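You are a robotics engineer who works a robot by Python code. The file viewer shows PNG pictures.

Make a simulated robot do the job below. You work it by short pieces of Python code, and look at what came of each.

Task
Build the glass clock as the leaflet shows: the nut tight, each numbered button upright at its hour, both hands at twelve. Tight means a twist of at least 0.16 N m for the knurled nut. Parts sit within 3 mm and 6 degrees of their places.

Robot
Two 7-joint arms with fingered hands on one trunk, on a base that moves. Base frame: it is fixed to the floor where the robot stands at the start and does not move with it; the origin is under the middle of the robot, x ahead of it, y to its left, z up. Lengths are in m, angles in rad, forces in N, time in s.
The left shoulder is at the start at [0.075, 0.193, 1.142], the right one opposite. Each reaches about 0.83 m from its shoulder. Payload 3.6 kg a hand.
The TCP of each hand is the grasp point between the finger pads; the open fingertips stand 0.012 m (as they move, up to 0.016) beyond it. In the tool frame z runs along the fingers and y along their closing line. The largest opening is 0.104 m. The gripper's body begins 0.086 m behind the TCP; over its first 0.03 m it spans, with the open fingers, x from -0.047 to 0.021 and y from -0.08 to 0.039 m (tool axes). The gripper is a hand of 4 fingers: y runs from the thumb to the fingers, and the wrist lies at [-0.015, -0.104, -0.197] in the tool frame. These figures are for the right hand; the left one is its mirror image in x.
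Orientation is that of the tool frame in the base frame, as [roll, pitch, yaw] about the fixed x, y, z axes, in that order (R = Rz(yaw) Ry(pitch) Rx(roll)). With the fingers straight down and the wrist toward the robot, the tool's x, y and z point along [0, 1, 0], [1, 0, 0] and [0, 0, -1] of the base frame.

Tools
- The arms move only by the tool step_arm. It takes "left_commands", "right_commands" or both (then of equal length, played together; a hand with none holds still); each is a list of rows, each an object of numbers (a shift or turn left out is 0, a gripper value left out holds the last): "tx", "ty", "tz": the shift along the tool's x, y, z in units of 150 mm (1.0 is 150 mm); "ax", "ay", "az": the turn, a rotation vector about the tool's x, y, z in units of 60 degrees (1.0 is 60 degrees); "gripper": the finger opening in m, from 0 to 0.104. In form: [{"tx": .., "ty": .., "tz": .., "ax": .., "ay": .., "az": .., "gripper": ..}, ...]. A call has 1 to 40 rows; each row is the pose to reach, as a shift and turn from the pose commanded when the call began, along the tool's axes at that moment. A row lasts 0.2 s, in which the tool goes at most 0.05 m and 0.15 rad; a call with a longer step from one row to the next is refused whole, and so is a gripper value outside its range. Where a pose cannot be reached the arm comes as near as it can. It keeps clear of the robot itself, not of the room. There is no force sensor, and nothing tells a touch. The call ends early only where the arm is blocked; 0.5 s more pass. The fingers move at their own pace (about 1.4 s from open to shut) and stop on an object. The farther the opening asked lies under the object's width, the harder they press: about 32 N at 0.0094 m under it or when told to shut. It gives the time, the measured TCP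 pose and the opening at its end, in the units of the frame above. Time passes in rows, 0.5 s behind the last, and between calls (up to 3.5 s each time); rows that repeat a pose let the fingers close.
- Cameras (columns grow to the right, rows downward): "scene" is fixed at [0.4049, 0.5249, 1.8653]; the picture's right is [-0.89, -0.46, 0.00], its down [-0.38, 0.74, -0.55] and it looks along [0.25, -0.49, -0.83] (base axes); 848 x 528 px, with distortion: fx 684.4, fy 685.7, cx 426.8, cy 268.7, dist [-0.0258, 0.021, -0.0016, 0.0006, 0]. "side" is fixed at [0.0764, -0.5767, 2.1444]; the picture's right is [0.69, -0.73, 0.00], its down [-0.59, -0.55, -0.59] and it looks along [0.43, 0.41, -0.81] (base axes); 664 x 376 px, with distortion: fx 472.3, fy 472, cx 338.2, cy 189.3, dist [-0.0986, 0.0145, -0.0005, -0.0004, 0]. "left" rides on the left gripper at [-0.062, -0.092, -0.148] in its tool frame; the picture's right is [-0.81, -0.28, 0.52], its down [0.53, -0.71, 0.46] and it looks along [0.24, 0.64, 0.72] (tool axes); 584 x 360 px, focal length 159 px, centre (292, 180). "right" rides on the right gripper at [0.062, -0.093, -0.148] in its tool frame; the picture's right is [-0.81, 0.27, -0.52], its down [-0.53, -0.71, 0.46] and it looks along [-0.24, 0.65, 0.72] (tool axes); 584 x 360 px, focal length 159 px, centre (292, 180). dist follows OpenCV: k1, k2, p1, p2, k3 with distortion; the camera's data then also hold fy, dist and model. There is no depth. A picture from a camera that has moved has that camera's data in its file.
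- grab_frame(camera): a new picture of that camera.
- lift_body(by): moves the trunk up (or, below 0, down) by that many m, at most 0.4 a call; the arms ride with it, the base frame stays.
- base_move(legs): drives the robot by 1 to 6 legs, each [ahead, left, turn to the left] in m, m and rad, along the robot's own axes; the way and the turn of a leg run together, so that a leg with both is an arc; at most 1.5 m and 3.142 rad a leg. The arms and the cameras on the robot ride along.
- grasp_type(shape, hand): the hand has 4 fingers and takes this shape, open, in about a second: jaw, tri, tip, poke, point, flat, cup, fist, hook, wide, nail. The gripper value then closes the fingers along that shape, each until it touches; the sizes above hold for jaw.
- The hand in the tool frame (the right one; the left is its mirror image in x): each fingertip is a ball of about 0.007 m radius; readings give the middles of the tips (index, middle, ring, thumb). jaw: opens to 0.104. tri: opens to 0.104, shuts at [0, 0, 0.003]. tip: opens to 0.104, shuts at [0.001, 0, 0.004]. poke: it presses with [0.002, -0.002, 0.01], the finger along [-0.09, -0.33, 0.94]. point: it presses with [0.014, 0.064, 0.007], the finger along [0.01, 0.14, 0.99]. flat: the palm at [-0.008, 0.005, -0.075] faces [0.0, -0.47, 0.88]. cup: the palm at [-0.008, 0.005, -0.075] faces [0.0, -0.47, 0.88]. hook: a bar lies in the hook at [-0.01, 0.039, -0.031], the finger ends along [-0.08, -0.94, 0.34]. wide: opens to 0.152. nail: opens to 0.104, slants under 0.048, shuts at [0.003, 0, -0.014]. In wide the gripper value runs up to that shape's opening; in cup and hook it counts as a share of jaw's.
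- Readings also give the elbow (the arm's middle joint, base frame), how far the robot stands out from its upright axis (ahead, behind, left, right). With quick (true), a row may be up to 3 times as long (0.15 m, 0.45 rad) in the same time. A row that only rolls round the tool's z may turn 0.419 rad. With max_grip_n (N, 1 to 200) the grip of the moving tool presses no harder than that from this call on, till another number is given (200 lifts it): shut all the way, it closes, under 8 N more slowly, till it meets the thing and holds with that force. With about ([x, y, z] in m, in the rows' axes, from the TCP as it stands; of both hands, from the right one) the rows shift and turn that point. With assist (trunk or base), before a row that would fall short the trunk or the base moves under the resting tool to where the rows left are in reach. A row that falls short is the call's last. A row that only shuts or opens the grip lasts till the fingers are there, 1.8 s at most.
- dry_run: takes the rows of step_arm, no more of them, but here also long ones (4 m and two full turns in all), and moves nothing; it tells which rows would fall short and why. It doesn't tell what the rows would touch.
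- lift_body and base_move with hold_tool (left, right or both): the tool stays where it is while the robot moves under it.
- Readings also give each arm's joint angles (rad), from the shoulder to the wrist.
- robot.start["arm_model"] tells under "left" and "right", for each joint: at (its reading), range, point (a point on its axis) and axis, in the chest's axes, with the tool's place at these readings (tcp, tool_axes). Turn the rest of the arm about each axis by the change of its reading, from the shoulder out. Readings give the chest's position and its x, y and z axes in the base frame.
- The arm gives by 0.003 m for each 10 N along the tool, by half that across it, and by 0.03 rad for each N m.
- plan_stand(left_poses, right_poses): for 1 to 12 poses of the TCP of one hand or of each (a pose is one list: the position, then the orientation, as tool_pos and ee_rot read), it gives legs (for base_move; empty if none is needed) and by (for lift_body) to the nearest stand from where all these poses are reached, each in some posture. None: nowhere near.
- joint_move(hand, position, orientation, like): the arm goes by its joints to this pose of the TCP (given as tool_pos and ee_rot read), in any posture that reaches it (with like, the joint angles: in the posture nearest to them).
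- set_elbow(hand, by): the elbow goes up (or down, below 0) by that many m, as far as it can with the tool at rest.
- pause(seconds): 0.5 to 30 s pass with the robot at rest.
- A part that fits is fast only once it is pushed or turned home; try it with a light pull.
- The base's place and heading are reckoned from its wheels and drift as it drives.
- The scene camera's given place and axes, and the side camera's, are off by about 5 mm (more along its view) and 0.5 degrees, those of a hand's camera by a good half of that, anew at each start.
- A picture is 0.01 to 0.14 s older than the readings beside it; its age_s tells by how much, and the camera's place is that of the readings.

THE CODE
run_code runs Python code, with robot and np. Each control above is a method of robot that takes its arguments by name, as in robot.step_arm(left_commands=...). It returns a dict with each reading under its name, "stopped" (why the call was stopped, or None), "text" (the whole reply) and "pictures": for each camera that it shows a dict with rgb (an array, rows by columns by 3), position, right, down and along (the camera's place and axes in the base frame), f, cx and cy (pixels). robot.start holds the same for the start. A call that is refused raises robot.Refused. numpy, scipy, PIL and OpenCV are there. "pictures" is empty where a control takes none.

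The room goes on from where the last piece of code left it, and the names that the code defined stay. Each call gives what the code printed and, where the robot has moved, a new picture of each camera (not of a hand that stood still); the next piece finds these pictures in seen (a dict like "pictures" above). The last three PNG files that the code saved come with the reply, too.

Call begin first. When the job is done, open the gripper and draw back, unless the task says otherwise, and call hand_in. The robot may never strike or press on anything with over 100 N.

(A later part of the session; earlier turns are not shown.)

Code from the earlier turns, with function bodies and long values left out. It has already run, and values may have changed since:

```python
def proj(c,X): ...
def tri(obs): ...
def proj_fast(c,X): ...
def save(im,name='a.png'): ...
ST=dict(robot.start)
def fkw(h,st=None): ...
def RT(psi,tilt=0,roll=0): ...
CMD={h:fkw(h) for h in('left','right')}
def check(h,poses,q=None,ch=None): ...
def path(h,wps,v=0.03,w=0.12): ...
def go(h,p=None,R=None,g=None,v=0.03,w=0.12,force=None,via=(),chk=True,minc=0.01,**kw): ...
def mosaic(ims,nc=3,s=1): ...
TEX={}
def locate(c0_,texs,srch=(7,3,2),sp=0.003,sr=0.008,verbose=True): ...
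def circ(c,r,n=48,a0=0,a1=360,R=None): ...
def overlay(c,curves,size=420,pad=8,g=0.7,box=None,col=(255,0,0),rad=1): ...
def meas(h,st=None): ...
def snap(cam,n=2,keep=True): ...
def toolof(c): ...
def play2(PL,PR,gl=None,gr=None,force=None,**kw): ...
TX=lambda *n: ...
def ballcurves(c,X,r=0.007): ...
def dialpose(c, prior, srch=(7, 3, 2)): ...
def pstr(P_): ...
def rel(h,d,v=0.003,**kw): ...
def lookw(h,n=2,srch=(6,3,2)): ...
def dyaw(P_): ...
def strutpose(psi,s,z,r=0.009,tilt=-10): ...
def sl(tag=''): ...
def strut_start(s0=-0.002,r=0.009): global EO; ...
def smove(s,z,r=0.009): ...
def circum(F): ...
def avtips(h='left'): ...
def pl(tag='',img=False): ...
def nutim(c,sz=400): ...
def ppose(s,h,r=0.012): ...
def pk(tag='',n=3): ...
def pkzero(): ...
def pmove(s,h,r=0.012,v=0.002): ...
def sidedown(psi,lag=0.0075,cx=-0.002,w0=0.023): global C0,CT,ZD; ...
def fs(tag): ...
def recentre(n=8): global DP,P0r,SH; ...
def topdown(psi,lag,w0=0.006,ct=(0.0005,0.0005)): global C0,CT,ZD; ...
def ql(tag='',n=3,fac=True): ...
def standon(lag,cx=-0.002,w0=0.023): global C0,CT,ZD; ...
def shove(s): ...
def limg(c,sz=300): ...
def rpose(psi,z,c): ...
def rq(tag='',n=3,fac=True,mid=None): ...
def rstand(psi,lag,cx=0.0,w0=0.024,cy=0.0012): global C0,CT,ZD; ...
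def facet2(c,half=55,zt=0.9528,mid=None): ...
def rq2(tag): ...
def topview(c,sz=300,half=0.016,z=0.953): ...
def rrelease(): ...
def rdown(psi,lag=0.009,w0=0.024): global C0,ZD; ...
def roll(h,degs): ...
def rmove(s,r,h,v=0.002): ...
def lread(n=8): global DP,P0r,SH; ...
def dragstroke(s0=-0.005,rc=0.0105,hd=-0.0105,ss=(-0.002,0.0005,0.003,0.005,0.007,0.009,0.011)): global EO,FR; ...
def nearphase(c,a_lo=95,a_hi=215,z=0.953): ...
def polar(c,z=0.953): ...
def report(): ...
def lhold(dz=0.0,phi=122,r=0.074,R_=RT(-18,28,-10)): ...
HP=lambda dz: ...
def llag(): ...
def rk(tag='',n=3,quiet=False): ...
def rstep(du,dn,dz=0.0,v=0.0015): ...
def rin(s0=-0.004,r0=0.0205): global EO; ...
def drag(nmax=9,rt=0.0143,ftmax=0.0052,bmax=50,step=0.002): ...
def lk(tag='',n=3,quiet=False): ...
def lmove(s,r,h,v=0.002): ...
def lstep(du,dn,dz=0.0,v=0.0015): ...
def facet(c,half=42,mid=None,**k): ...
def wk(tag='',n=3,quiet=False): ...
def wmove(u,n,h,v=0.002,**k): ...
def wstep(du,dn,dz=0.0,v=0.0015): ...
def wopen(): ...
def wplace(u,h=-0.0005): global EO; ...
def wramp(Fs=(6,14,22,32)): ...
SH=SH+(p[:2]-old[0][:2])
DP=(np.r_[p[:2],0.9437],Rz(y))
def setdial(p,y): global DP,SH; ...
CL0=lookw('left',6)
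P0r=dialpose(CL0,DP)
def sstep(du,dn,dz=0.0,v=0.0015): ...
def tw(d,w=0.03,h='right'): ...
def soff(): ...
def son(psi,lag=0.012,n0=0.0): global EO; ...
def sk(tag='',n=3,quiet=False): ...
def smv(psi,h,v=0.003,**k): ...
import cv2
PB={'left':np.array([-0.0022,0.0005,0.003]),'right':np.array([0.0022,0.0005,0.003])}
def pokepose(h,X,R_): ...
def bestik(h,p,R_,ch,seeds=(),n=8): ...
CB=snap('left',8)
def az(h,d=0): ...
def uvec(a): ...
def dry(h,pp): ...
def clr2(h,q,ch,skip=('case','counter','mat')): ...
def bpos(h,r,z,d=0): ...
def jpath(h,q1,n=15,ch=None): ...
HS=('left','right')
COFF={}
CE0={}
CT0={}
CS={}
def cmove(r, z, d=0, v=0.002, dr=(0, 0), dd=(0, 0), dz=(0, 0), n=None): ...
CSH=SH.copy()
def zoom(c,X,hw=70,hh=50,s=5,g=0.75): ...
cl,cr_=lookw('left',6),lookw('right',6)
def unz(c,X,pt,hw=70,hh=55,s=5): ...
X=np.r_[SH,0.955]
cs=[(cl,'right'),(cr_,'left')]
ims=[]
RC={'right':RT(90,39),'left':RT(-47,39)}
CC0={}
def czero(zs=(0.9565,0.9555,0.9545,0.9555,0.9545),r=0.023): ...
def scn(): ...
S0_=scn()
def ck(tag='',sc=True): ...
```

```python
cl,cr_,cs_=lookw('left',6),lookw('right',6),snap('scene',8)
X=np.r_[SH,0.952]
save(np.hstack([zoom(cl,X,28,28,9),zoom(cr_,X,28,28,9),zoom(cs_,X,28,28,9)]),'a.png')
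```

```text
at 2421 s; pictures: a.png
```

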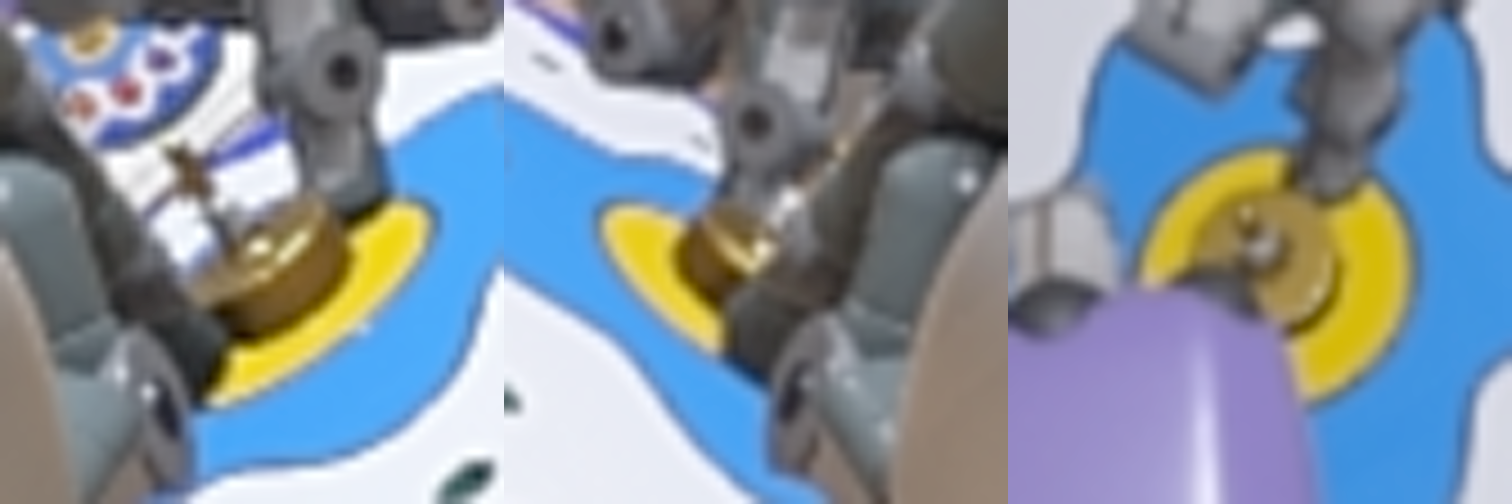

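```python
cmove(0.022,0.9490); cmove(0.022,0.9515); o1=ck('free')
for r in (0.0195,0.0175,0.0155):
    cmove(r,0.9513); o1=ck('r%.4f'%r)
    if max(o1[h]['h'] for h in HS)>0.0095: break
```

```text
free
   l r22.7 a91 h8.0 lagJ[0.9, 0.9, 1.0] lagC[1.2, 0.2, -0.2] tip[-1.0, 0.1, -0.5]
   r r21.5 a-93 h7.7 lagJ[-0.5, -0.5, 0.1] lagC[0.0, -0.3, -0.5] tip[0.0, 0.7, 0.0] clock [-0.1 -0.1] 0.1
r0.0195
   l r20.0 a91 h8.5 lagJ[0.2, 0.9, 0.7] lagC[1.0, 0.2, 0.5] tip[-1.0, 0.1, -0.5]
   r r20.8 a-89 h7.1 lagJ[0.2, -0.3, -0.1] lagC[0.5, 0.6, -0.4] tip[-0.3, -0.7, -0.4] clock [ 0.  -0.2] 0.1
r0.0175
   l r19.0 a91 h8.6 lagJ[2.1, 0.3, 1.1] lagC[2.0, 0.2, 0.6] tip[-1.0, 0.1, -0.5]
   r r19.4 a-88 h7.3 lagJ[0.4, -0.3, -0.3] lagC[1.2, 0.8, -0.2] tip[-0.3, -0.7, -0.4] clock [ 0.  -0.2] 0.1
r0.0155
   l r20.4 a91 h7.1 lagJ[2.9, -0.8, 1.3] lagC[4.1, -0.8, 0.9] tip[-0.7, -2.2, 0.0]
   r r18.2 a-90 h5.5 lagJ[1.8, 0.7, -0.4] lagC[1.5, 0.8, -0.8] tip[0.2, -1.8, 0.2] clock [ 0.  -0.2] 0.1
at 2426 s; pictures: scene, side
```

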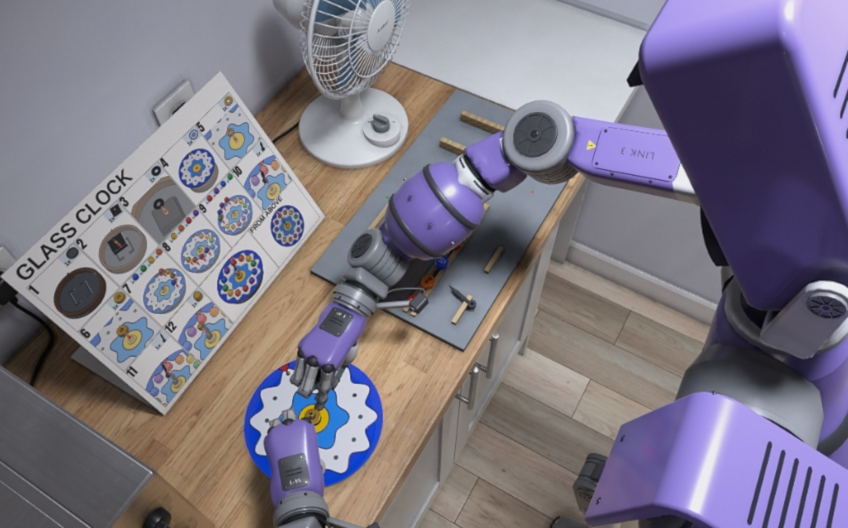

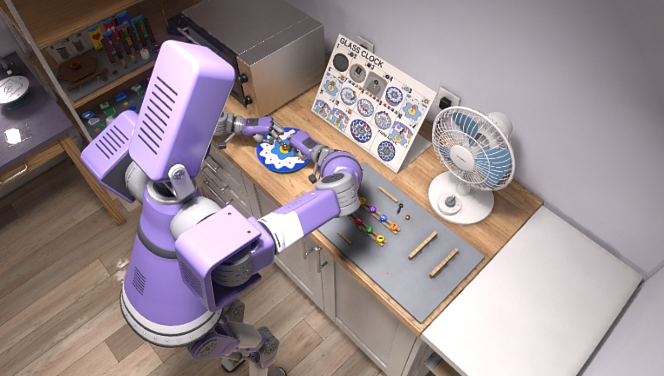

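```python
for r in (0.0140,0.0125,0.011):
    cmove(r,0.9515); o1=ck('r%.4f'%r)
    if max(o1[h]['h'] for h in HS)>0.0095 or np.linalg.norm(o1['mv'])>3: break
```

```text
r0.0140
   l r20.0 a90 h7.9 lagJ[3.5, -1.3, 1.2] lagC[4.8, -1.7, 0.9] tip[-0.7, -2.3, -0.9]
   r r18.5 a-91 h5.8 lagJ[1.4, 0.5, -0.4] lagC[0.7, 1.1, 0.0] tip[0.8, -4.2, -0.8] clock [ 0.1 -0.3] 0.1
r0.0125
   l r19.5 a88 h7.9 lagJ[4.1, -1.7, 1.5] lagC[5.8, -2.2, 0.9] tip[-0.7, -2.3, -0.9]
   r r18.9 a-90 h6.5 lagJ[2.6, -0.2, -0.0] lagC[2.7, 1.2, 0.7] tip[0.8, -4.2, -0.8] clock [-0.  -0.3] 0.2
r0.0110
   l r19.1 a87 h7.8 lagJ[5.5, -1.7, 0.7] lagC[6.9, -2.3, 0.8] tip[-0.7, -2.3, -0.9]
   r r17.8 a-90 h6.1 lagJ[3.5, 0.3, 0.1] lagC[2.9, 1.3, 0.4] tip[0.9, -4.5, -0.8] clock [ 0.1 -0.4] 0.1
at 2427 s; pictures: scene, right, side
```

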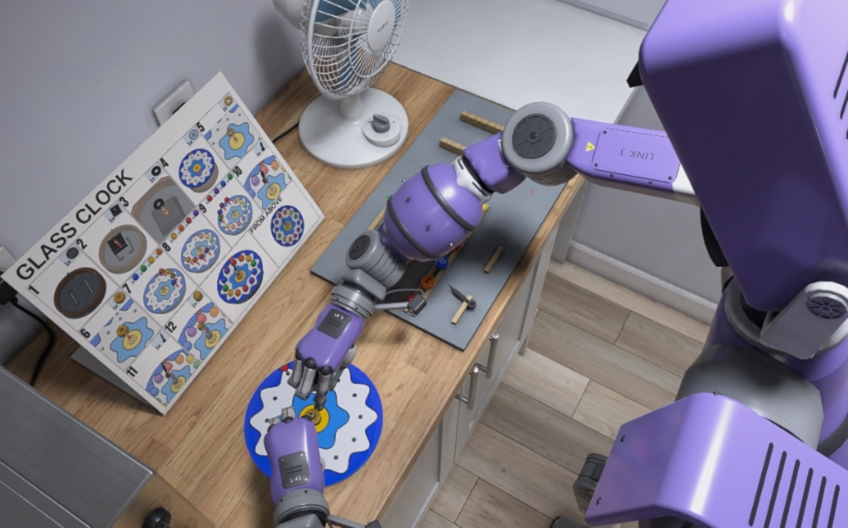

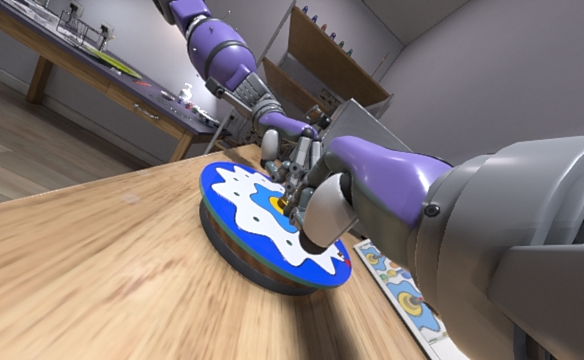

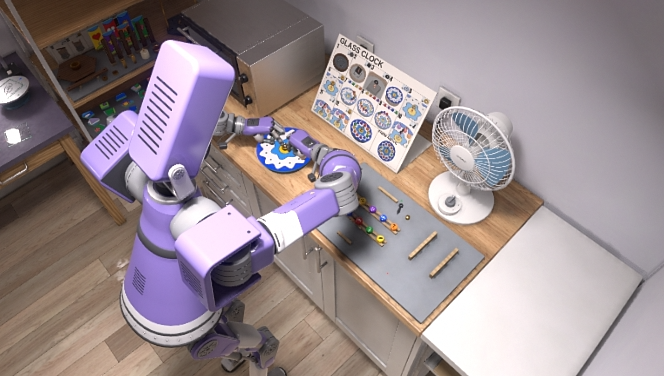

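```python
def corbit(step,rc,z,n,o,dr=(0,0),maxmv=4,maxyaw=6,v=0.002):
    for k in range(n):
        rr=[];dd=[]
        for i,h in enumerate(HS):
            x=CS[h]; Xc=x[0]*uvec(az(h,x[2])); a=o[h]['a']
            s=Xc@uvec(a-90)+step
            Xn=(rc+dr[i])*uvec(a)+s*uvec(a-90)
            rr.append(np.linalg.norm(Xn)); dd.append((np.degrees(np.arctan2(Xn[1],Xn[0]))-az(h)+180)%360-180)
        cmove(0,z,0,dr=rr,dd=dd,v=v)
        o=ck('cmd d %s'%np.round(dd))
        if max(o[h]['h'] for h in HS)>0.0098 or np.linalg.norm(o['mv'])>maxmv or abs(o['yaw'])>maxyaw: print('stop'); break
    return o
o1=corbit(0.0015,0.011,0.9512,5,o1)
```

```text
cmd d [-8. -8.]
   l r19.3 a86 h7.3 lagJ[5.6, -1.9, 2.2] lagC[6.5, -1.6, 1.1] tip[-0.5, -3.3, -1.0]
   r r17.9 a-89 h6.5 lagJ[4.7, 1.8, 0.5] lagC[3.9, 2.6, 0.1] tip[0.4, -3.1, -1.0] clock [ 0.  -0.3] 0.1
cmd d [-15. -15.]
   l r19.1 a80 h7.5 lagJ[5.1, -1.0, 1.7] lagC[6.3, -1.3, 1.3] tip[-0.5, -3.3, -1.0]
   r r17.8 a-95 h5.6 lagJ[3.0, 1.5, -0.2] lagC[2.0, 2.1, 0.5] tip[0.1, -5.0, -0.9] clock [-0.1 -0.3] 0.1
cmd d [-23. -23.]
   l r18.8 a78 h7.8 lagJ[5.0, 0.2, 1.4] lagC[6.2, -0.3, 1.7] tip[-0.5, -3.3, -1.0]
   r r17.1 a-99 h6.4 lagJ[3.9, 2.5, 0.1] lagC[3.1, 3.4, -0.2] tip[0.6, -2.7, -1.0] clock [-0.1 -0.3] 0.1
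cmd d [-30. -30.]
   l r18.1 a74 h7.6 lagJ[4.5, 0.7, 2.6] lagC[5.6, 0.2, 1.4] tip[-0.5, -3.3, -1.0]
   r r18.1 a-104 h7.1 lagJ[2.3, 2.3, 0.7] lagC[1.2, 3.2, 0.7] tip[0.8, -5.0, -2.6] clock [-0.2 -0.3] 0.1
cmd d [-38. -37.]
   l r18.6 a64 h9.7 lagJ[5.3, 1.4, 1.4] lagC[5.8, 1.9, 2.5] tip[0.7, -1.1, -0.5]
   r r17.0 a-110 h7.2 lagJ[1.3, 2.7, 0.0] lagC[-0.1, 2.2, 1.5] tip[0.3, -5.7, -2.3] clock [-0.1 -0.7] -0.1
at 2431 s; pictures: scene, right, left, side
```

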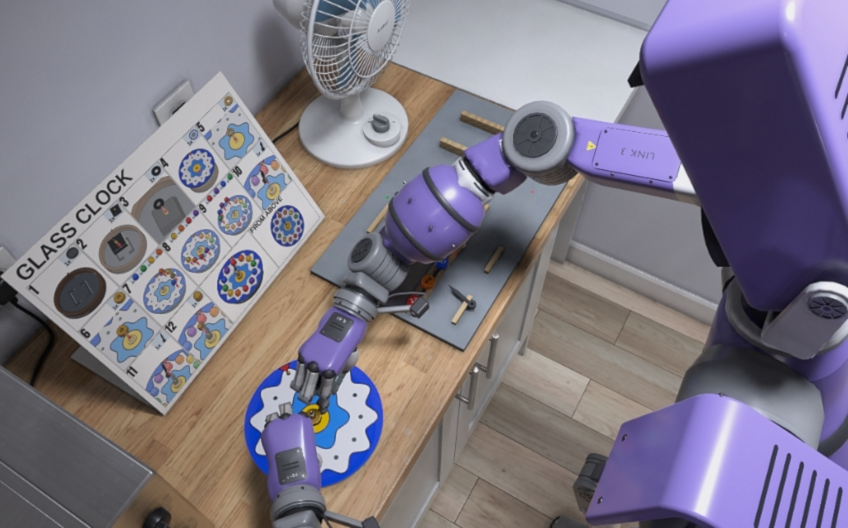

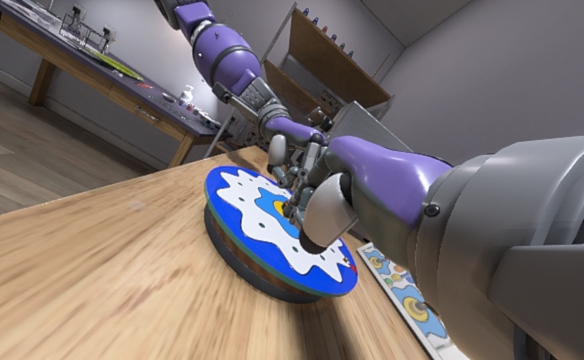

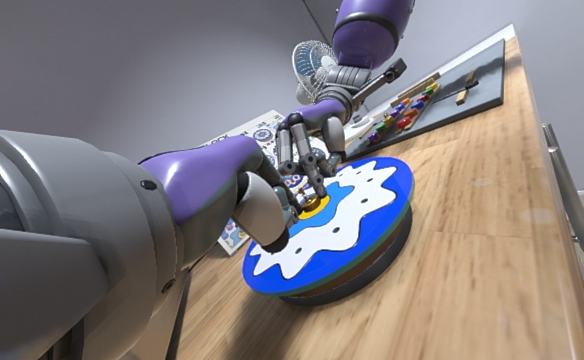

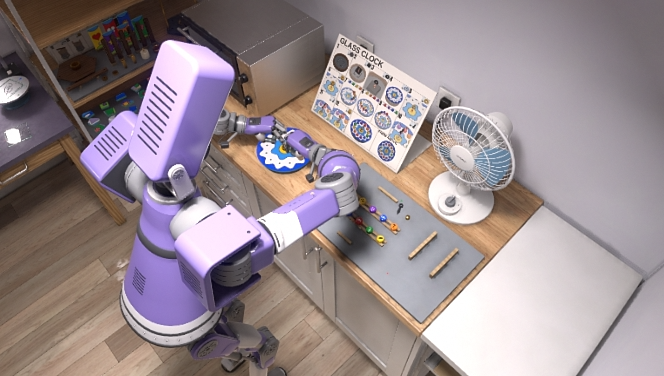

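```python
def crelease(o,z=0.9515):
    dd=[(o[h]['a']-az(h)+180)%360-180 for h in HS]
    x=[CS[h] for h in HS]
    cmove(0.015,z,0,dd=[0.6*dd[i]+0.4*x[i][2] for i in range(2)],v=0.002)
    cmove(0.024,z,0,dd=dd,v=0.002); cmove(0.024,0.9535,0,dd=dd)
crelease(o1)
cmove(0.024,0.9535,6,v=0.004); o1=ck('free')
cmove(0.021,0.9485,6); 
for r in (0.016,0.012,0.009,0.006):
    cmove(r,0.9485,6); o1=ck('r%.4f'%r)
    if max(o1[h]['h'] for h in HS)>0.009 or np.linalg.norm(o1['mv'])>3: break
```

```text
free
   l r25.2 a99 h7.3 lagJ[-0.2, 0.7, -0.4] lagC[0.3, 0.7, -0.8] tip[-0.5, -2.2, 0.3]
   r r24.6 a-86 h8.9 lagJ[0.6, -0.4, -0.2] lagC[0.1, -0.2, 0.5] tip[-0.4, -1.3, 0.8] clock [-0.  -0.5] -0.1
r0.0160
   l r19.7 a95 h6.4 lagJ[3.0, -0.8, 2.6] lagC[3.2, -0.1, 1.8] tip[0.1, -0.5, -0.2]
   r r17.5 a-82 h6.0 lagJ[1.6, 0.2, 1.8] lagC[1.0, 0.7, 2.7] tip[-0.4, -1.3, 0.8] clock [-0.1 -0.6] -0.1
r0.0120
   l r19.0 a91 h5.5 lagJ[5.3, -1.9, 2.9] lagC[5.3, -2.7, 1.8] tip[-0.3, -2.7, -0.8]
   r r18.3 a-84 h5.3 lagJ[1.9, 0.6, 3.9] lagC[0.6, 2.0, 3.2] tip[1.0, -6.2, -1.6] clock [-0.2 -0.9] -0.1
r0.0090
   l r18.7 a91 h6.5 lagJ[6.9, -2.6, 2.8] lagC[7.7, -3.2, 2.0] tip[-0.6, -2.8, -1.9]
   r r19.0 a-84 h5.4 lagJ[4.8, 0.9, 3.5] lagC[4.3, 2.1, 3.2] tip[1.0, -6.2, -1.6] clock [-0.2 -0.9] -0.1
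r0.0060
   l r18.1 a90 h4.8 lagJ[9.4, -2.4, 2.8] lagC[10.4, -3.3, 2.1] tip[-0.9, -3.8, -0.4]
   r r19.3 a-85 h5.7 lagJ[5.5, 1.9, 4.5] lagC[4.8, 2.8, 4.0] tip[1.7, -8.7, -3.0] clock [-0.2 -0.9] -0.1
at 2440 s; pictures: scene, right, left, side
```

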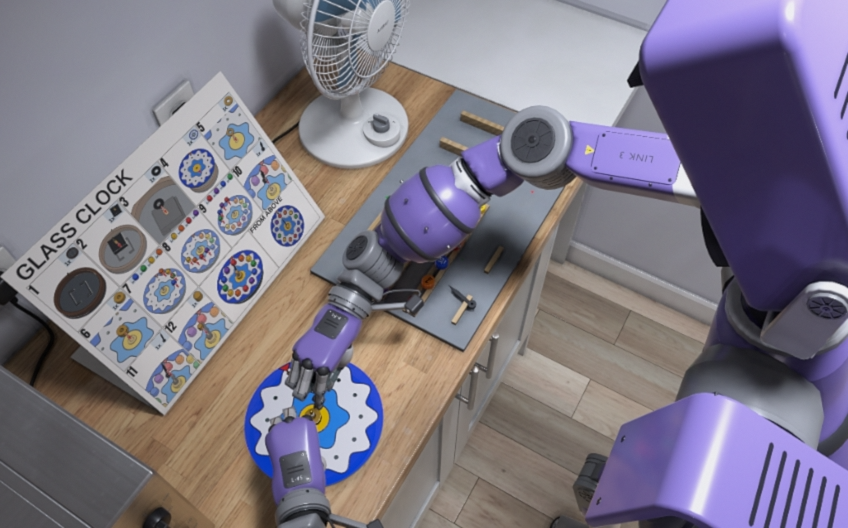

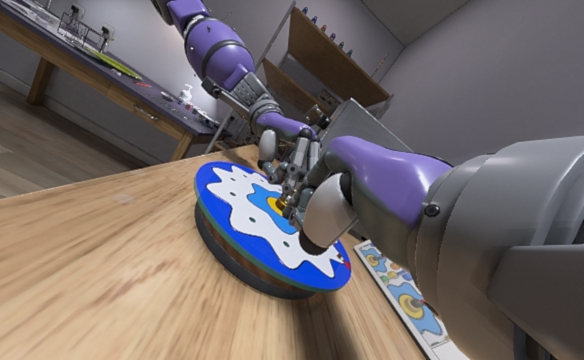

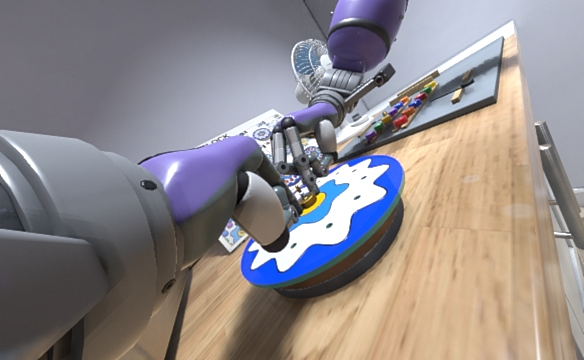

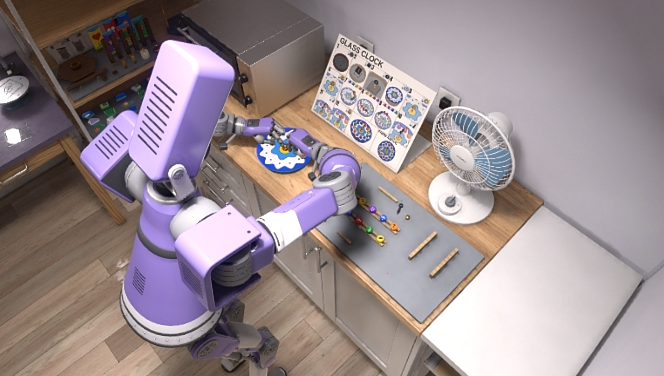

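```python
o1=corbit(0.002,0.004,0.9485,6,o1)
```

```text
cmd d [-19. -21.]
   l r18.5 a88 h6.3 lagJ[10.3, -1.0, 2.9] lagC[11.5, -2.6, 2.1] tip[-0.8, -4.2, -2.7]
   r r19.2 a-84 h6.8 lagJ[5.1, 3.3, 5.7] lagC[5.1, 5.0, 4.6] tip[1.5, -9.8, -4.5] clock [-0.2 -1. ] -0.1
cmd d [-41. -38.]
   l r17.3 a83 h4.0 lagJ[11.0, 0.0, 2.7] lagC[11.2, -1.0, 1.7] tip[-1.2, -4.9, -0.8]
   r r17.9 a-85 h6.5 lagJ[7.9, 3.1, 4.0] lagC[6.8, 5.2, 3.9] tip[0.4, -6.9, -2.7] clock [-0.1 -1.1] -0.1
cmd d [-57. -50.]
   l r17.7 a79 h3.8 lagJ[12.0, 2.2, 1.8] lagC[11.8, 1.4, 0.7] tip[-0.8, -3.9, -0.9]
   r r18.7 a-89 h6.8 lagJ[4.8, 5.6, 4.6] lagC[5.1, 7.1, 4.1] tip[0.9, -8.6, -4.2] clock [-0.1 -1.1] -0.1
cmd d [-68. -60.]
   l r16.9 a70 h3.7 lagJ[11.3, 5.2, 1.5] lagC[11.4, 3.8, 0.6] tip[-0.7, -2.8, -0.1]
   r r15.9 a-90 h6.9 lagJ[6.8, 5.5, 3.8] lagC[6.2, 8.1, 4.4] tip[0.3, -5.7, -1.6] clock [-0.1 -1.1] -0.1
cmd d [-82. -66.]
   l r17.2 a61 h3.9 lagJ[10.3, 4.8, 1.9] lagC[11.9, 5.0, 0.9] tip[-0.7, -2.8, -0.1]
   r r16.8 a-97 h6.3 lagJ[8.0, 7.7, 3.9] lagC[6.3, 9.0, 3.8] tip[0.3, -5.7, -1.6] clock [-0.2 -1.1] -0.1
cmd d [-94. -75.]
   l r15.1 a-14 h8.2 lagJ[-1.8, 1.5, 0.0] lagC[-1.0, 1.0, 0.9] tip[1.1, 6.5, 2.3]
   r r13.2 a-124 h7.7 lagJ[3.5, 7.3, 2.7] lagC[4.3, 8.1, 2.9] tip[0.1, -0.2, -0.1] clock [-0.9  2.8] -0.1
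at 2446 s; pictures: scene, right, left, side
```

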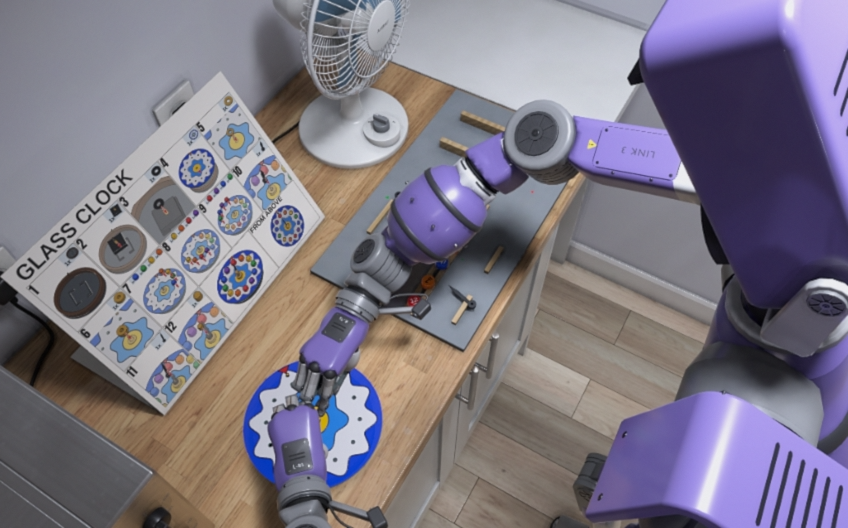

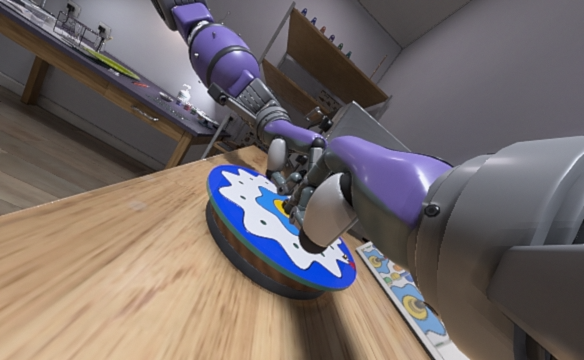

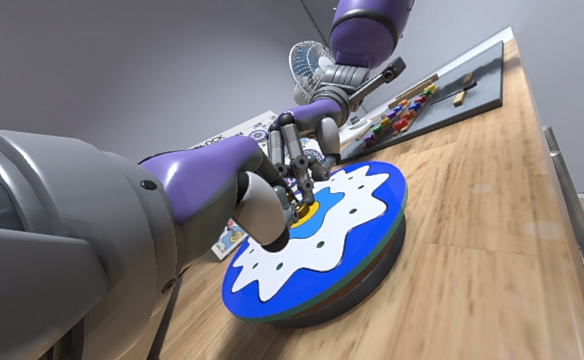

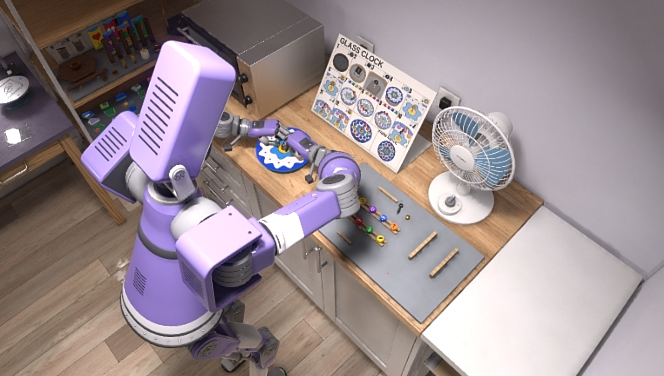

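```python
def cxy(dl,dr_,v=0.002):
    PL_=path('left',[(CMD['left'][0]+dl,CMD['left'][1])],v,0.05); PR_=path('right',[(CMD['right'][0]+dr_,CMD['right'][1])],v,0.05)
    play2(PL_,PR_); CS.clear()
def cball(h): 
    return CMD[h][0]+COFF[h]-CE0[h]+RC[h]@PB[h]
NS=np.r_[CSH+[-0.0009,0.0028],0]
tl=NS+0.021*uvec(-15)+[0,0,0.9505]; tr=NS+0.021*uvec(-122)+[0,0,0.9505]
print(np.round((tl-cball('left'))*1e3,1),np.round((tr-cball('right'))*1e3,1))
cxy(tl-cball('left'),tr-cball('right')); o1=ck('out')
tl=NS+0.028*uvec(-5)+[0,0,0.958]; tr=NS+0.03*uvec(-115)+[0,0,0.958]
cxy(tl-cball('left'),tr-cball('right'),0.003); o1=ck('up')
cxy(np.array([0,0,0.035]),np.array([0,-0.015,0.03]),0.008)
```

```text
[ 9.3 -1.6  2. ] [ -0.4 -12.4   2. ]
out
   l r17.7 a-2 h8.1 lagJ[-2.3, -0.8, 0.6] lagC[-1.1, 1.0, 1.3] tip[0.1, -0.8, -0.7]
   r r19.7 a-126 h7.7 lagJ[0.8, -0.2, 1.2] lagC[0.0, 0.5, 0.7] tip[0.1, -0.3, -0.5] clock [-0.8  3.1] -0.1
up
   l r26.1 a1 h15.1 lagJ[-2.5, -0.9, -0.0] lagC[-0.2, -0.7, 0.8] tip[0.1, -0.8, -0.7]
   r r27.5 a-120 h13.7 lagJ[0.5, 0.3, -0.3] lagC[-0.6, 0.4, -0.9] tip[0.7, 0.3, -0.2] clock [-0.7  3. ] -0.1
at 2450 s; pictures: scene, right, left, side
```

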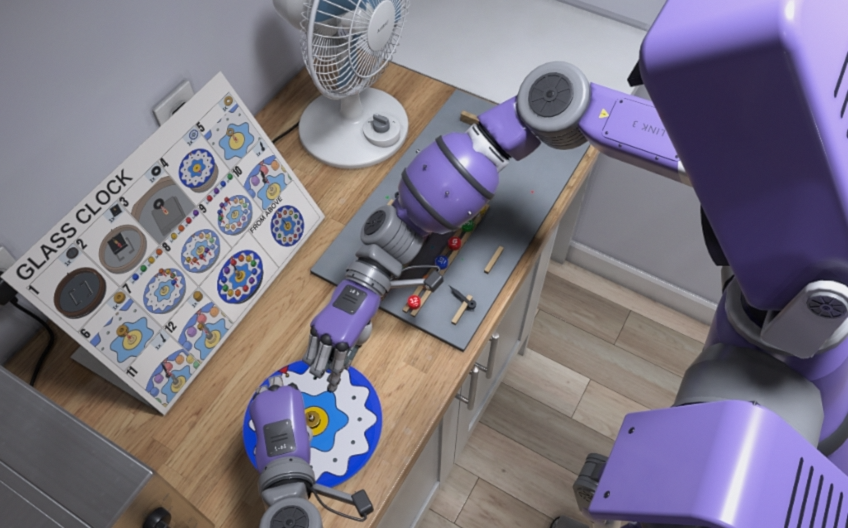

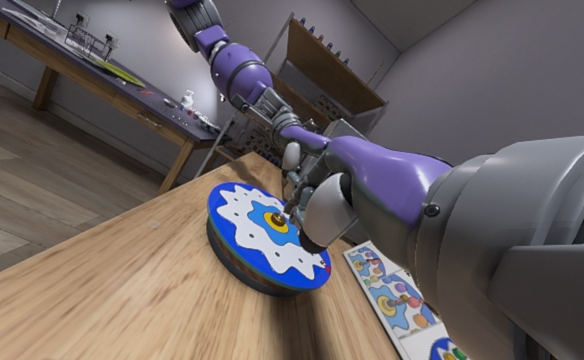

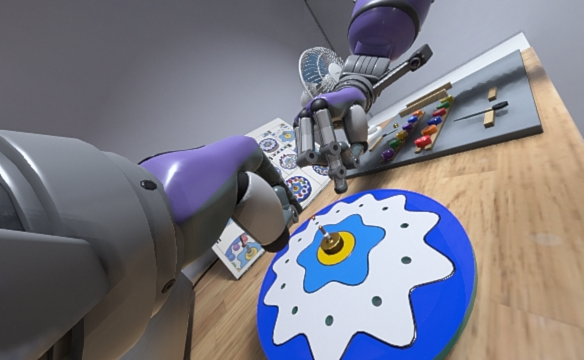

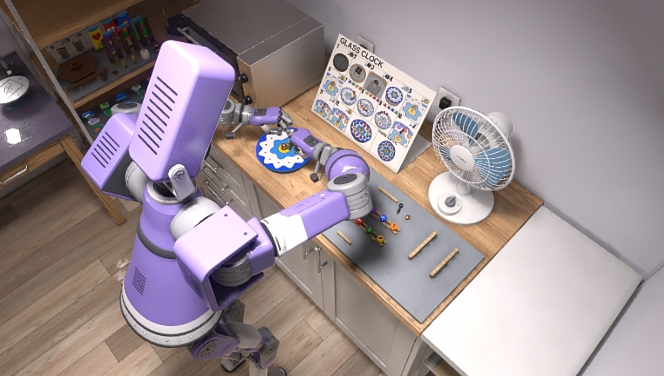

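```python
rel('right',[-0.01,-0.06,0.02],0.02)
Ro=RT(-42,48); cp=np.array([SH[0]-0.094,SH[1]+0.059,1.035])
LOBS2=(cp+Ro@np.array([0.062,0.092,0.148]),Ro); print(LOBS2[0])
pp=path('left',[LOBS2],0.015,0.05); print(check('left',pp)); print(dry('left',pp)[:50])
go('left',*LOBS2,v=0.015,w=0.05,minc=0.005)
def lread2(n=8):
    global CL0,P0r
    c=locate(snap('left',n),TX('leaf','counter'),verbose=False); Pd=dialpose(c,DP)
    setdial(np.r_[Pd[0][:2],0.9437],dyaw(Pd)); print(pstr(Pd))
    CL0=lookw('left',n); P0r=dialpose(CL0,DP)
    return lread()
S1=scn(); setdial(np.r_[DP[0][:2]+(S1[0]-S0_[0])[:2],0.9437],dyaw(DP))
CA=lread2()
save(np.hstack([zoom(CB,np.r_[CSH,0.952],45,40,8),zoom(CA,np.r_[SH,0.952],45,40,8)]),'a.png')
```

```text
[0.7793 0.269  1.0043]
{'err': np.float64(0.0), 'room': (0.032, 'case/cam'), 'other': (0.06, 'fing/fing'), 'q': array([ 0.73,  0.92, -0.71,  1.6 , -0.52,  0.3 ,  1.48]), 'margin': 0.91}
every row is in reach
left fingertips at the last 
[0.7026 0.2816 0.9428] yaw -29.68 tilt [-0.4  -0.11]
moved [ 0. -0.] yaw -29.67 bottom rel 3.1 0.126 far edge 1.0 0.069 top 0.136 2.7
at 2453 s; pictures: scene, right, left, side, a.png
```

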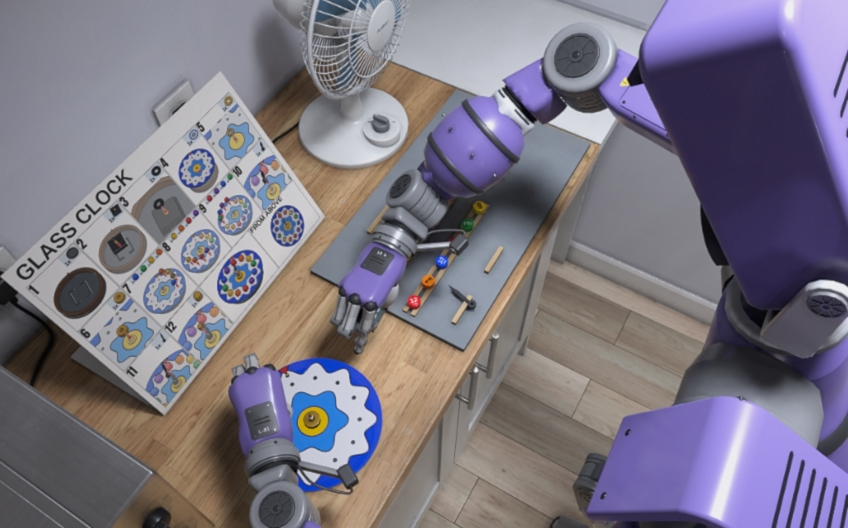

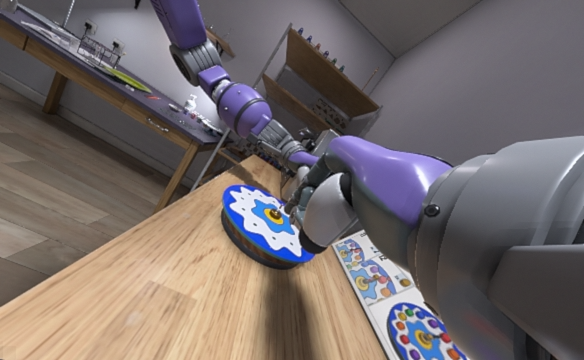

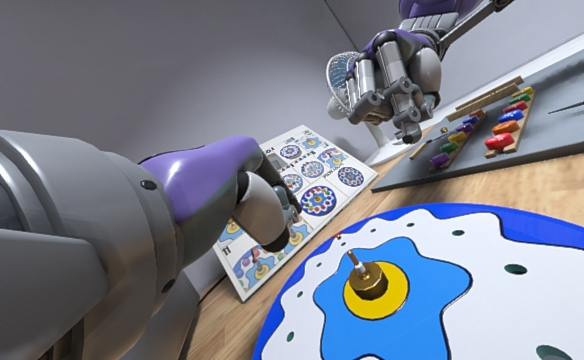

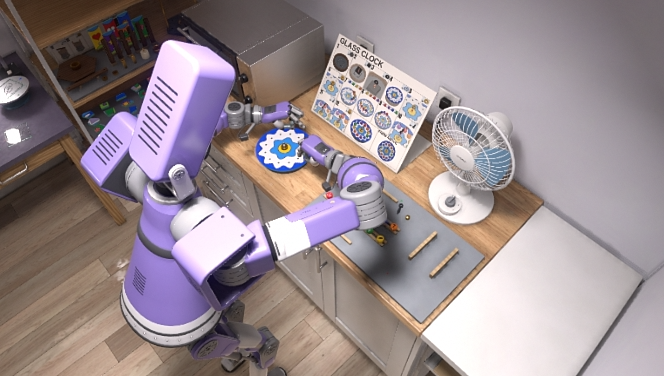

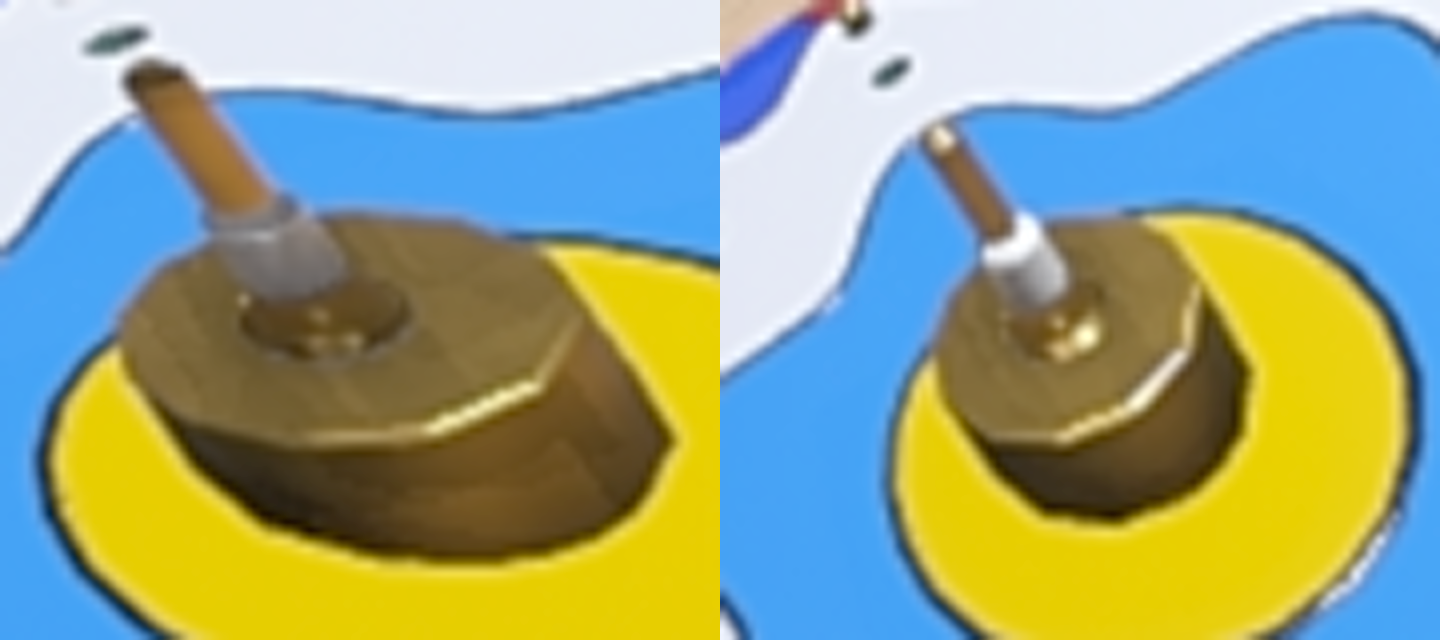

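```python
def tv(c,cen,half=0.0135,res=0.00005,z=0.953):
    n=int(2*half/res); g=(np.arange(n)-n/2+0.5)*res
    Xg=np.stack([cen[0]-g[:,None]+0*g[None,:],cen[1]-g[None,:]+0*g[:,None],np.full((n,n),z)],-1)
    uv=proj_fast(c,Xg.reshape(-1,3)).reshape(n,n,2).astype(np.float32)
    im=cv2.remap(np.float32(c['rgbf'] if 'rgbf' in c else c['rgb']),uv[...,0],uv[...,1],cv2.INTER_CUBIC)
    gq=im.mean(2); m=np.median(gq[n//4:3*n//4,n//4:3*n//4])
    return np.repeat(np.clip((gq-m)*9+128,0,255).astype(np.uint8)[...,None],3,2)
CA=lookw('left',12)
save(np.hstack([tv(CB,CSH),tv(CA,SH)]),'a.png')
```

```text
at 2453 s; pictures: a.png
```

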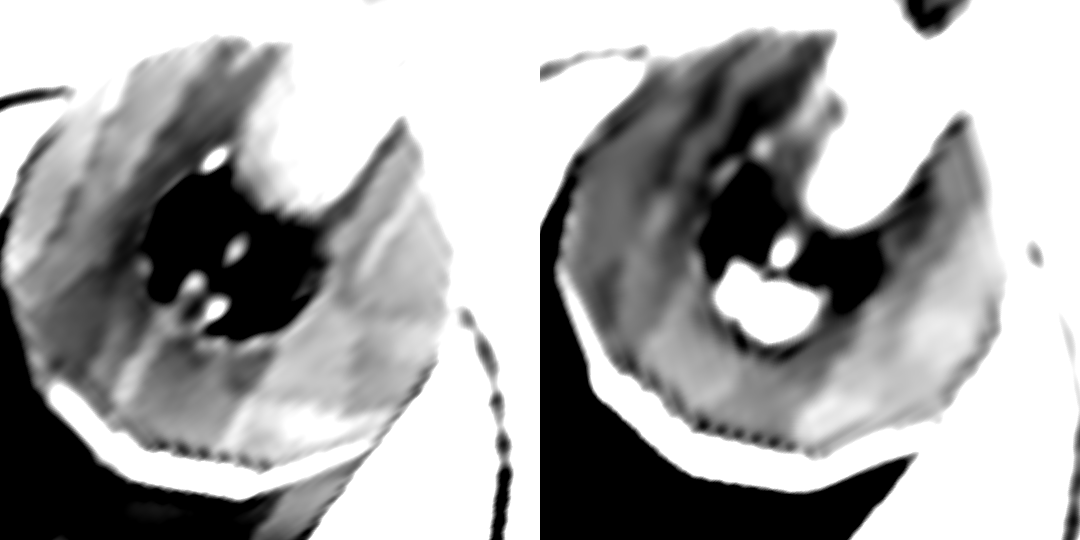

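```python
Rp=RT(55,20); dirp=uvec(32); C0=np.r_[DP[0][:2],0]
A0=pokepose('right',C0-0.125*dirp+[0,0,1.0],Rp)
A1=pokepose('right',C0-0.116*dirp+[0,0,0.9405],Rp)
pp=path('right',[A0,A1],0.02,0.07); print(check('right',pp)); print(dry('right',pp)[:60])
go('right',*A0,v=0.02,w=0.07,chk=False)
c=lookw('right'); e_=toolof(c)[0]-CMD['right'][0]; print(np.round(e_*1e3,1),ST['right_joint angles'])
go('right',A1[0]-e_,Rp,v=0.012,chk=False)
c=lookw('right'); T_=toolof(c); print(np.round(T_[0]-A1[0],4))
```

```text
{'err': np.float64(0.0), 'room': (-0.006, 'case/fing'), 'other': (0.056, 'fing/cam'), 'q': array([ 1.15,  0.46, -1.47,  2.  , -2.85,  0.8 , -2.36]), 'margin': 0.01}
every row is in reach
right fingertips at the last pose, as 
[-0.1  1.3  3.5] [1.37, 0.489, -1.541, 2.14, -2.745, 0.901, -2.224]
[-0.0002 -0.0013 -0.0004]
at 2457 s; pictures: scene, right, side
```

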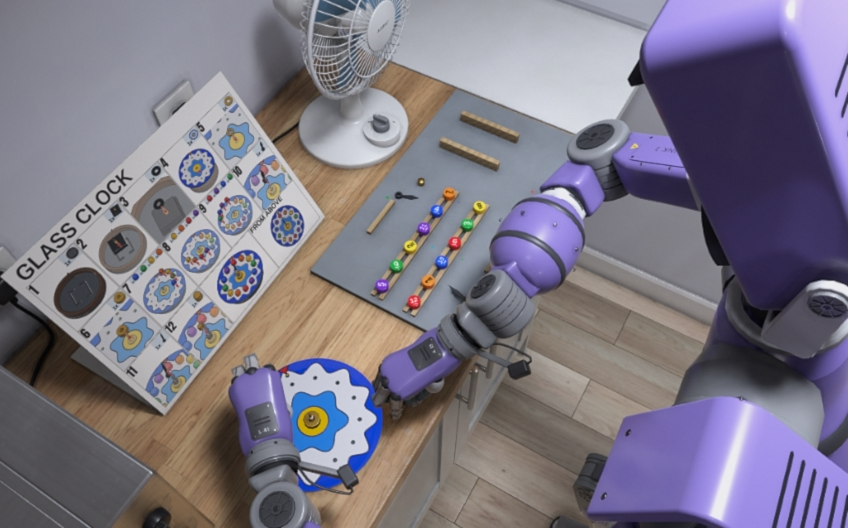

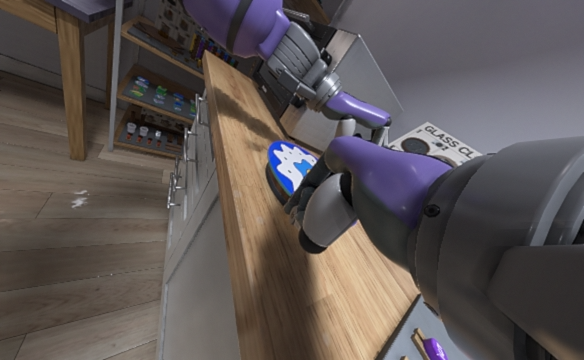

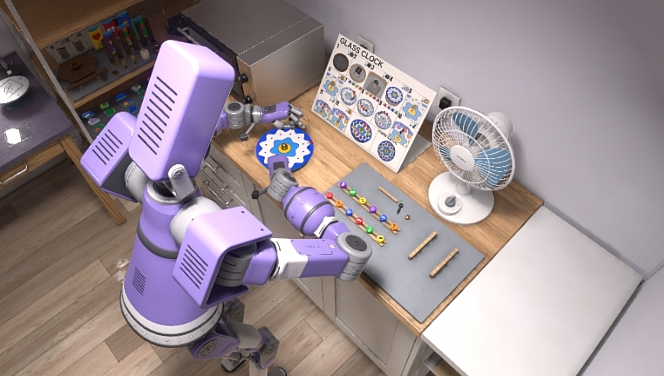

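```python
rel('left',[0,0,0.02],0.01)
S0_=scn(); D0_=DP[0].copy(); y0_=dyaw(DP)
for k in range(5):
    rel('right',dirp*(0.012 if k==0 else 0.006),0.002)
    S1=scn(); mv=(S1[0]-S0_[0]); setdial(np.r_[D0_[:2]+mv[:2],0.9437],y0_+dyaw(S1)-dyaw(S0_)); print(pstr(DP),np.round(np.linalg.norm(DP[0][:2]-[0.745,0.309])*1e3))
    if np.linalg.norm(DP[0][:2]-[0.745,0.309])<0.027: break
rel('right',-dirp*0.015,0.005); rel('right',[0,0,0.06],0.02)
```

```text
[0.7024 0.2818 0.9437] yaw -29.70 tilt [ 0. -0.] 51.0
[0.7038 0.2817 0.9437] yaw -29.89 tilt [ 0. -0.] 49.0
[0.7083 0.2843 0.9437] yaw -30.14 tilt [ 0. -0.] 44.0
[0.7112 0.2867 0.9437] yaw -30.05 tilt [ 0. -0.] 40.0
[0.7152 0.2893 0.9437] yaw -30.27 tilt [ 0. -0.] 36.0
at 2466 s; pictures: scene, right, left, side
```

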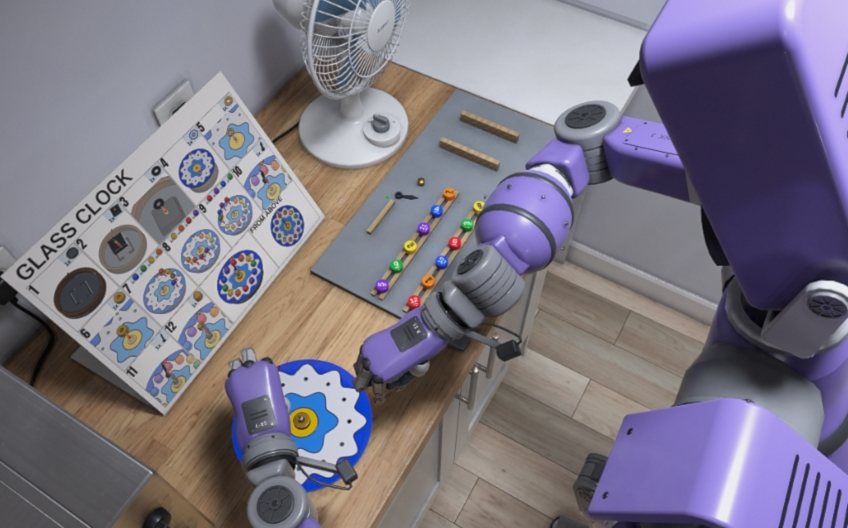

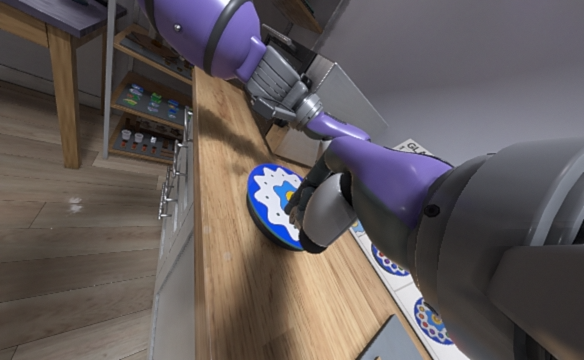

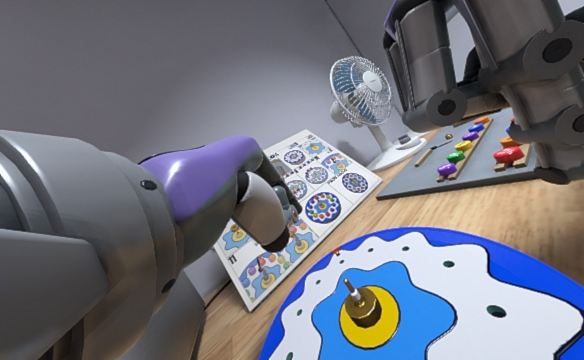

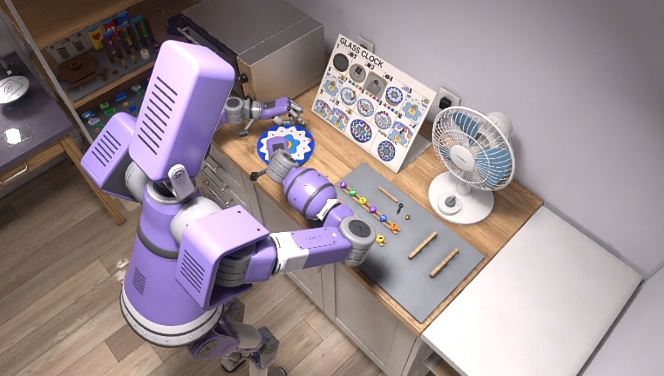

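```python
print(TEX.keys())
_=lread2()
rel('left',[-0.02,0.05,0.05],0.02)
BT={12:(0.6715,0.0407),1:(0.6694,-0.0027),10:(0.6672,-0.0464),6:(0.6655,-0.0906),3:(0.6633,-0.1339),8:(0.6614,-0.1776),5:(0.7307,0.0384),9:(0.7289,-0.0052),2:(0.7269,-0.049),11:(0.725,-0.093),4:(0.7231,-0.1367),7:(0.7213,-0.1803)}
BT={k:np.array(v) for k,v in BT.items()}
def campose(h,cp,R_): return (np.asarray(cp)+R_@np.array([0.062 if h=='left' else -0.062,0.092,0.148]),R_)
Rv=RT(10,40)
V0=campose('right',[0.61,0.02,1.06],Rv)
pp=path('right',[(CMD['right'][0]+[0,-0.08,0.03],CMD['right'][1]),V0],0.03,0.1); print(check('right',pp)); print(dry('right',pp)[:200])
```

```text
dict_keys(['leaf', 'counter', 'dial'])
[0.7146 0.2906 0.9431] yaw -30.67 tilt [-0.55 -0.07]
moved [-0.  0.] yaw -30.65 bottom rel 4.1 0.123 far edge 4.8 0.496 top 0.084 4.5
{'err': np.float64(0.0321), 'room': (0.059, 'case/fing'), 'other': (0.119, 'fing/fing'), 'q': array([ 0.47,  0.3 , -0.24,  1.92, -2.86,  0.7 , -3.  ]), 'margin': 0.0}
right hand would fall short: row 9, 10, 11, 12 (row 9: joint 5, 7 at its end (1 is at the shoulder); short by 0.006 m and 0.035 rad; another posture of the arm reaches the last pose; with assist the r
at 2468 s; pictures: scene, left, side
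```

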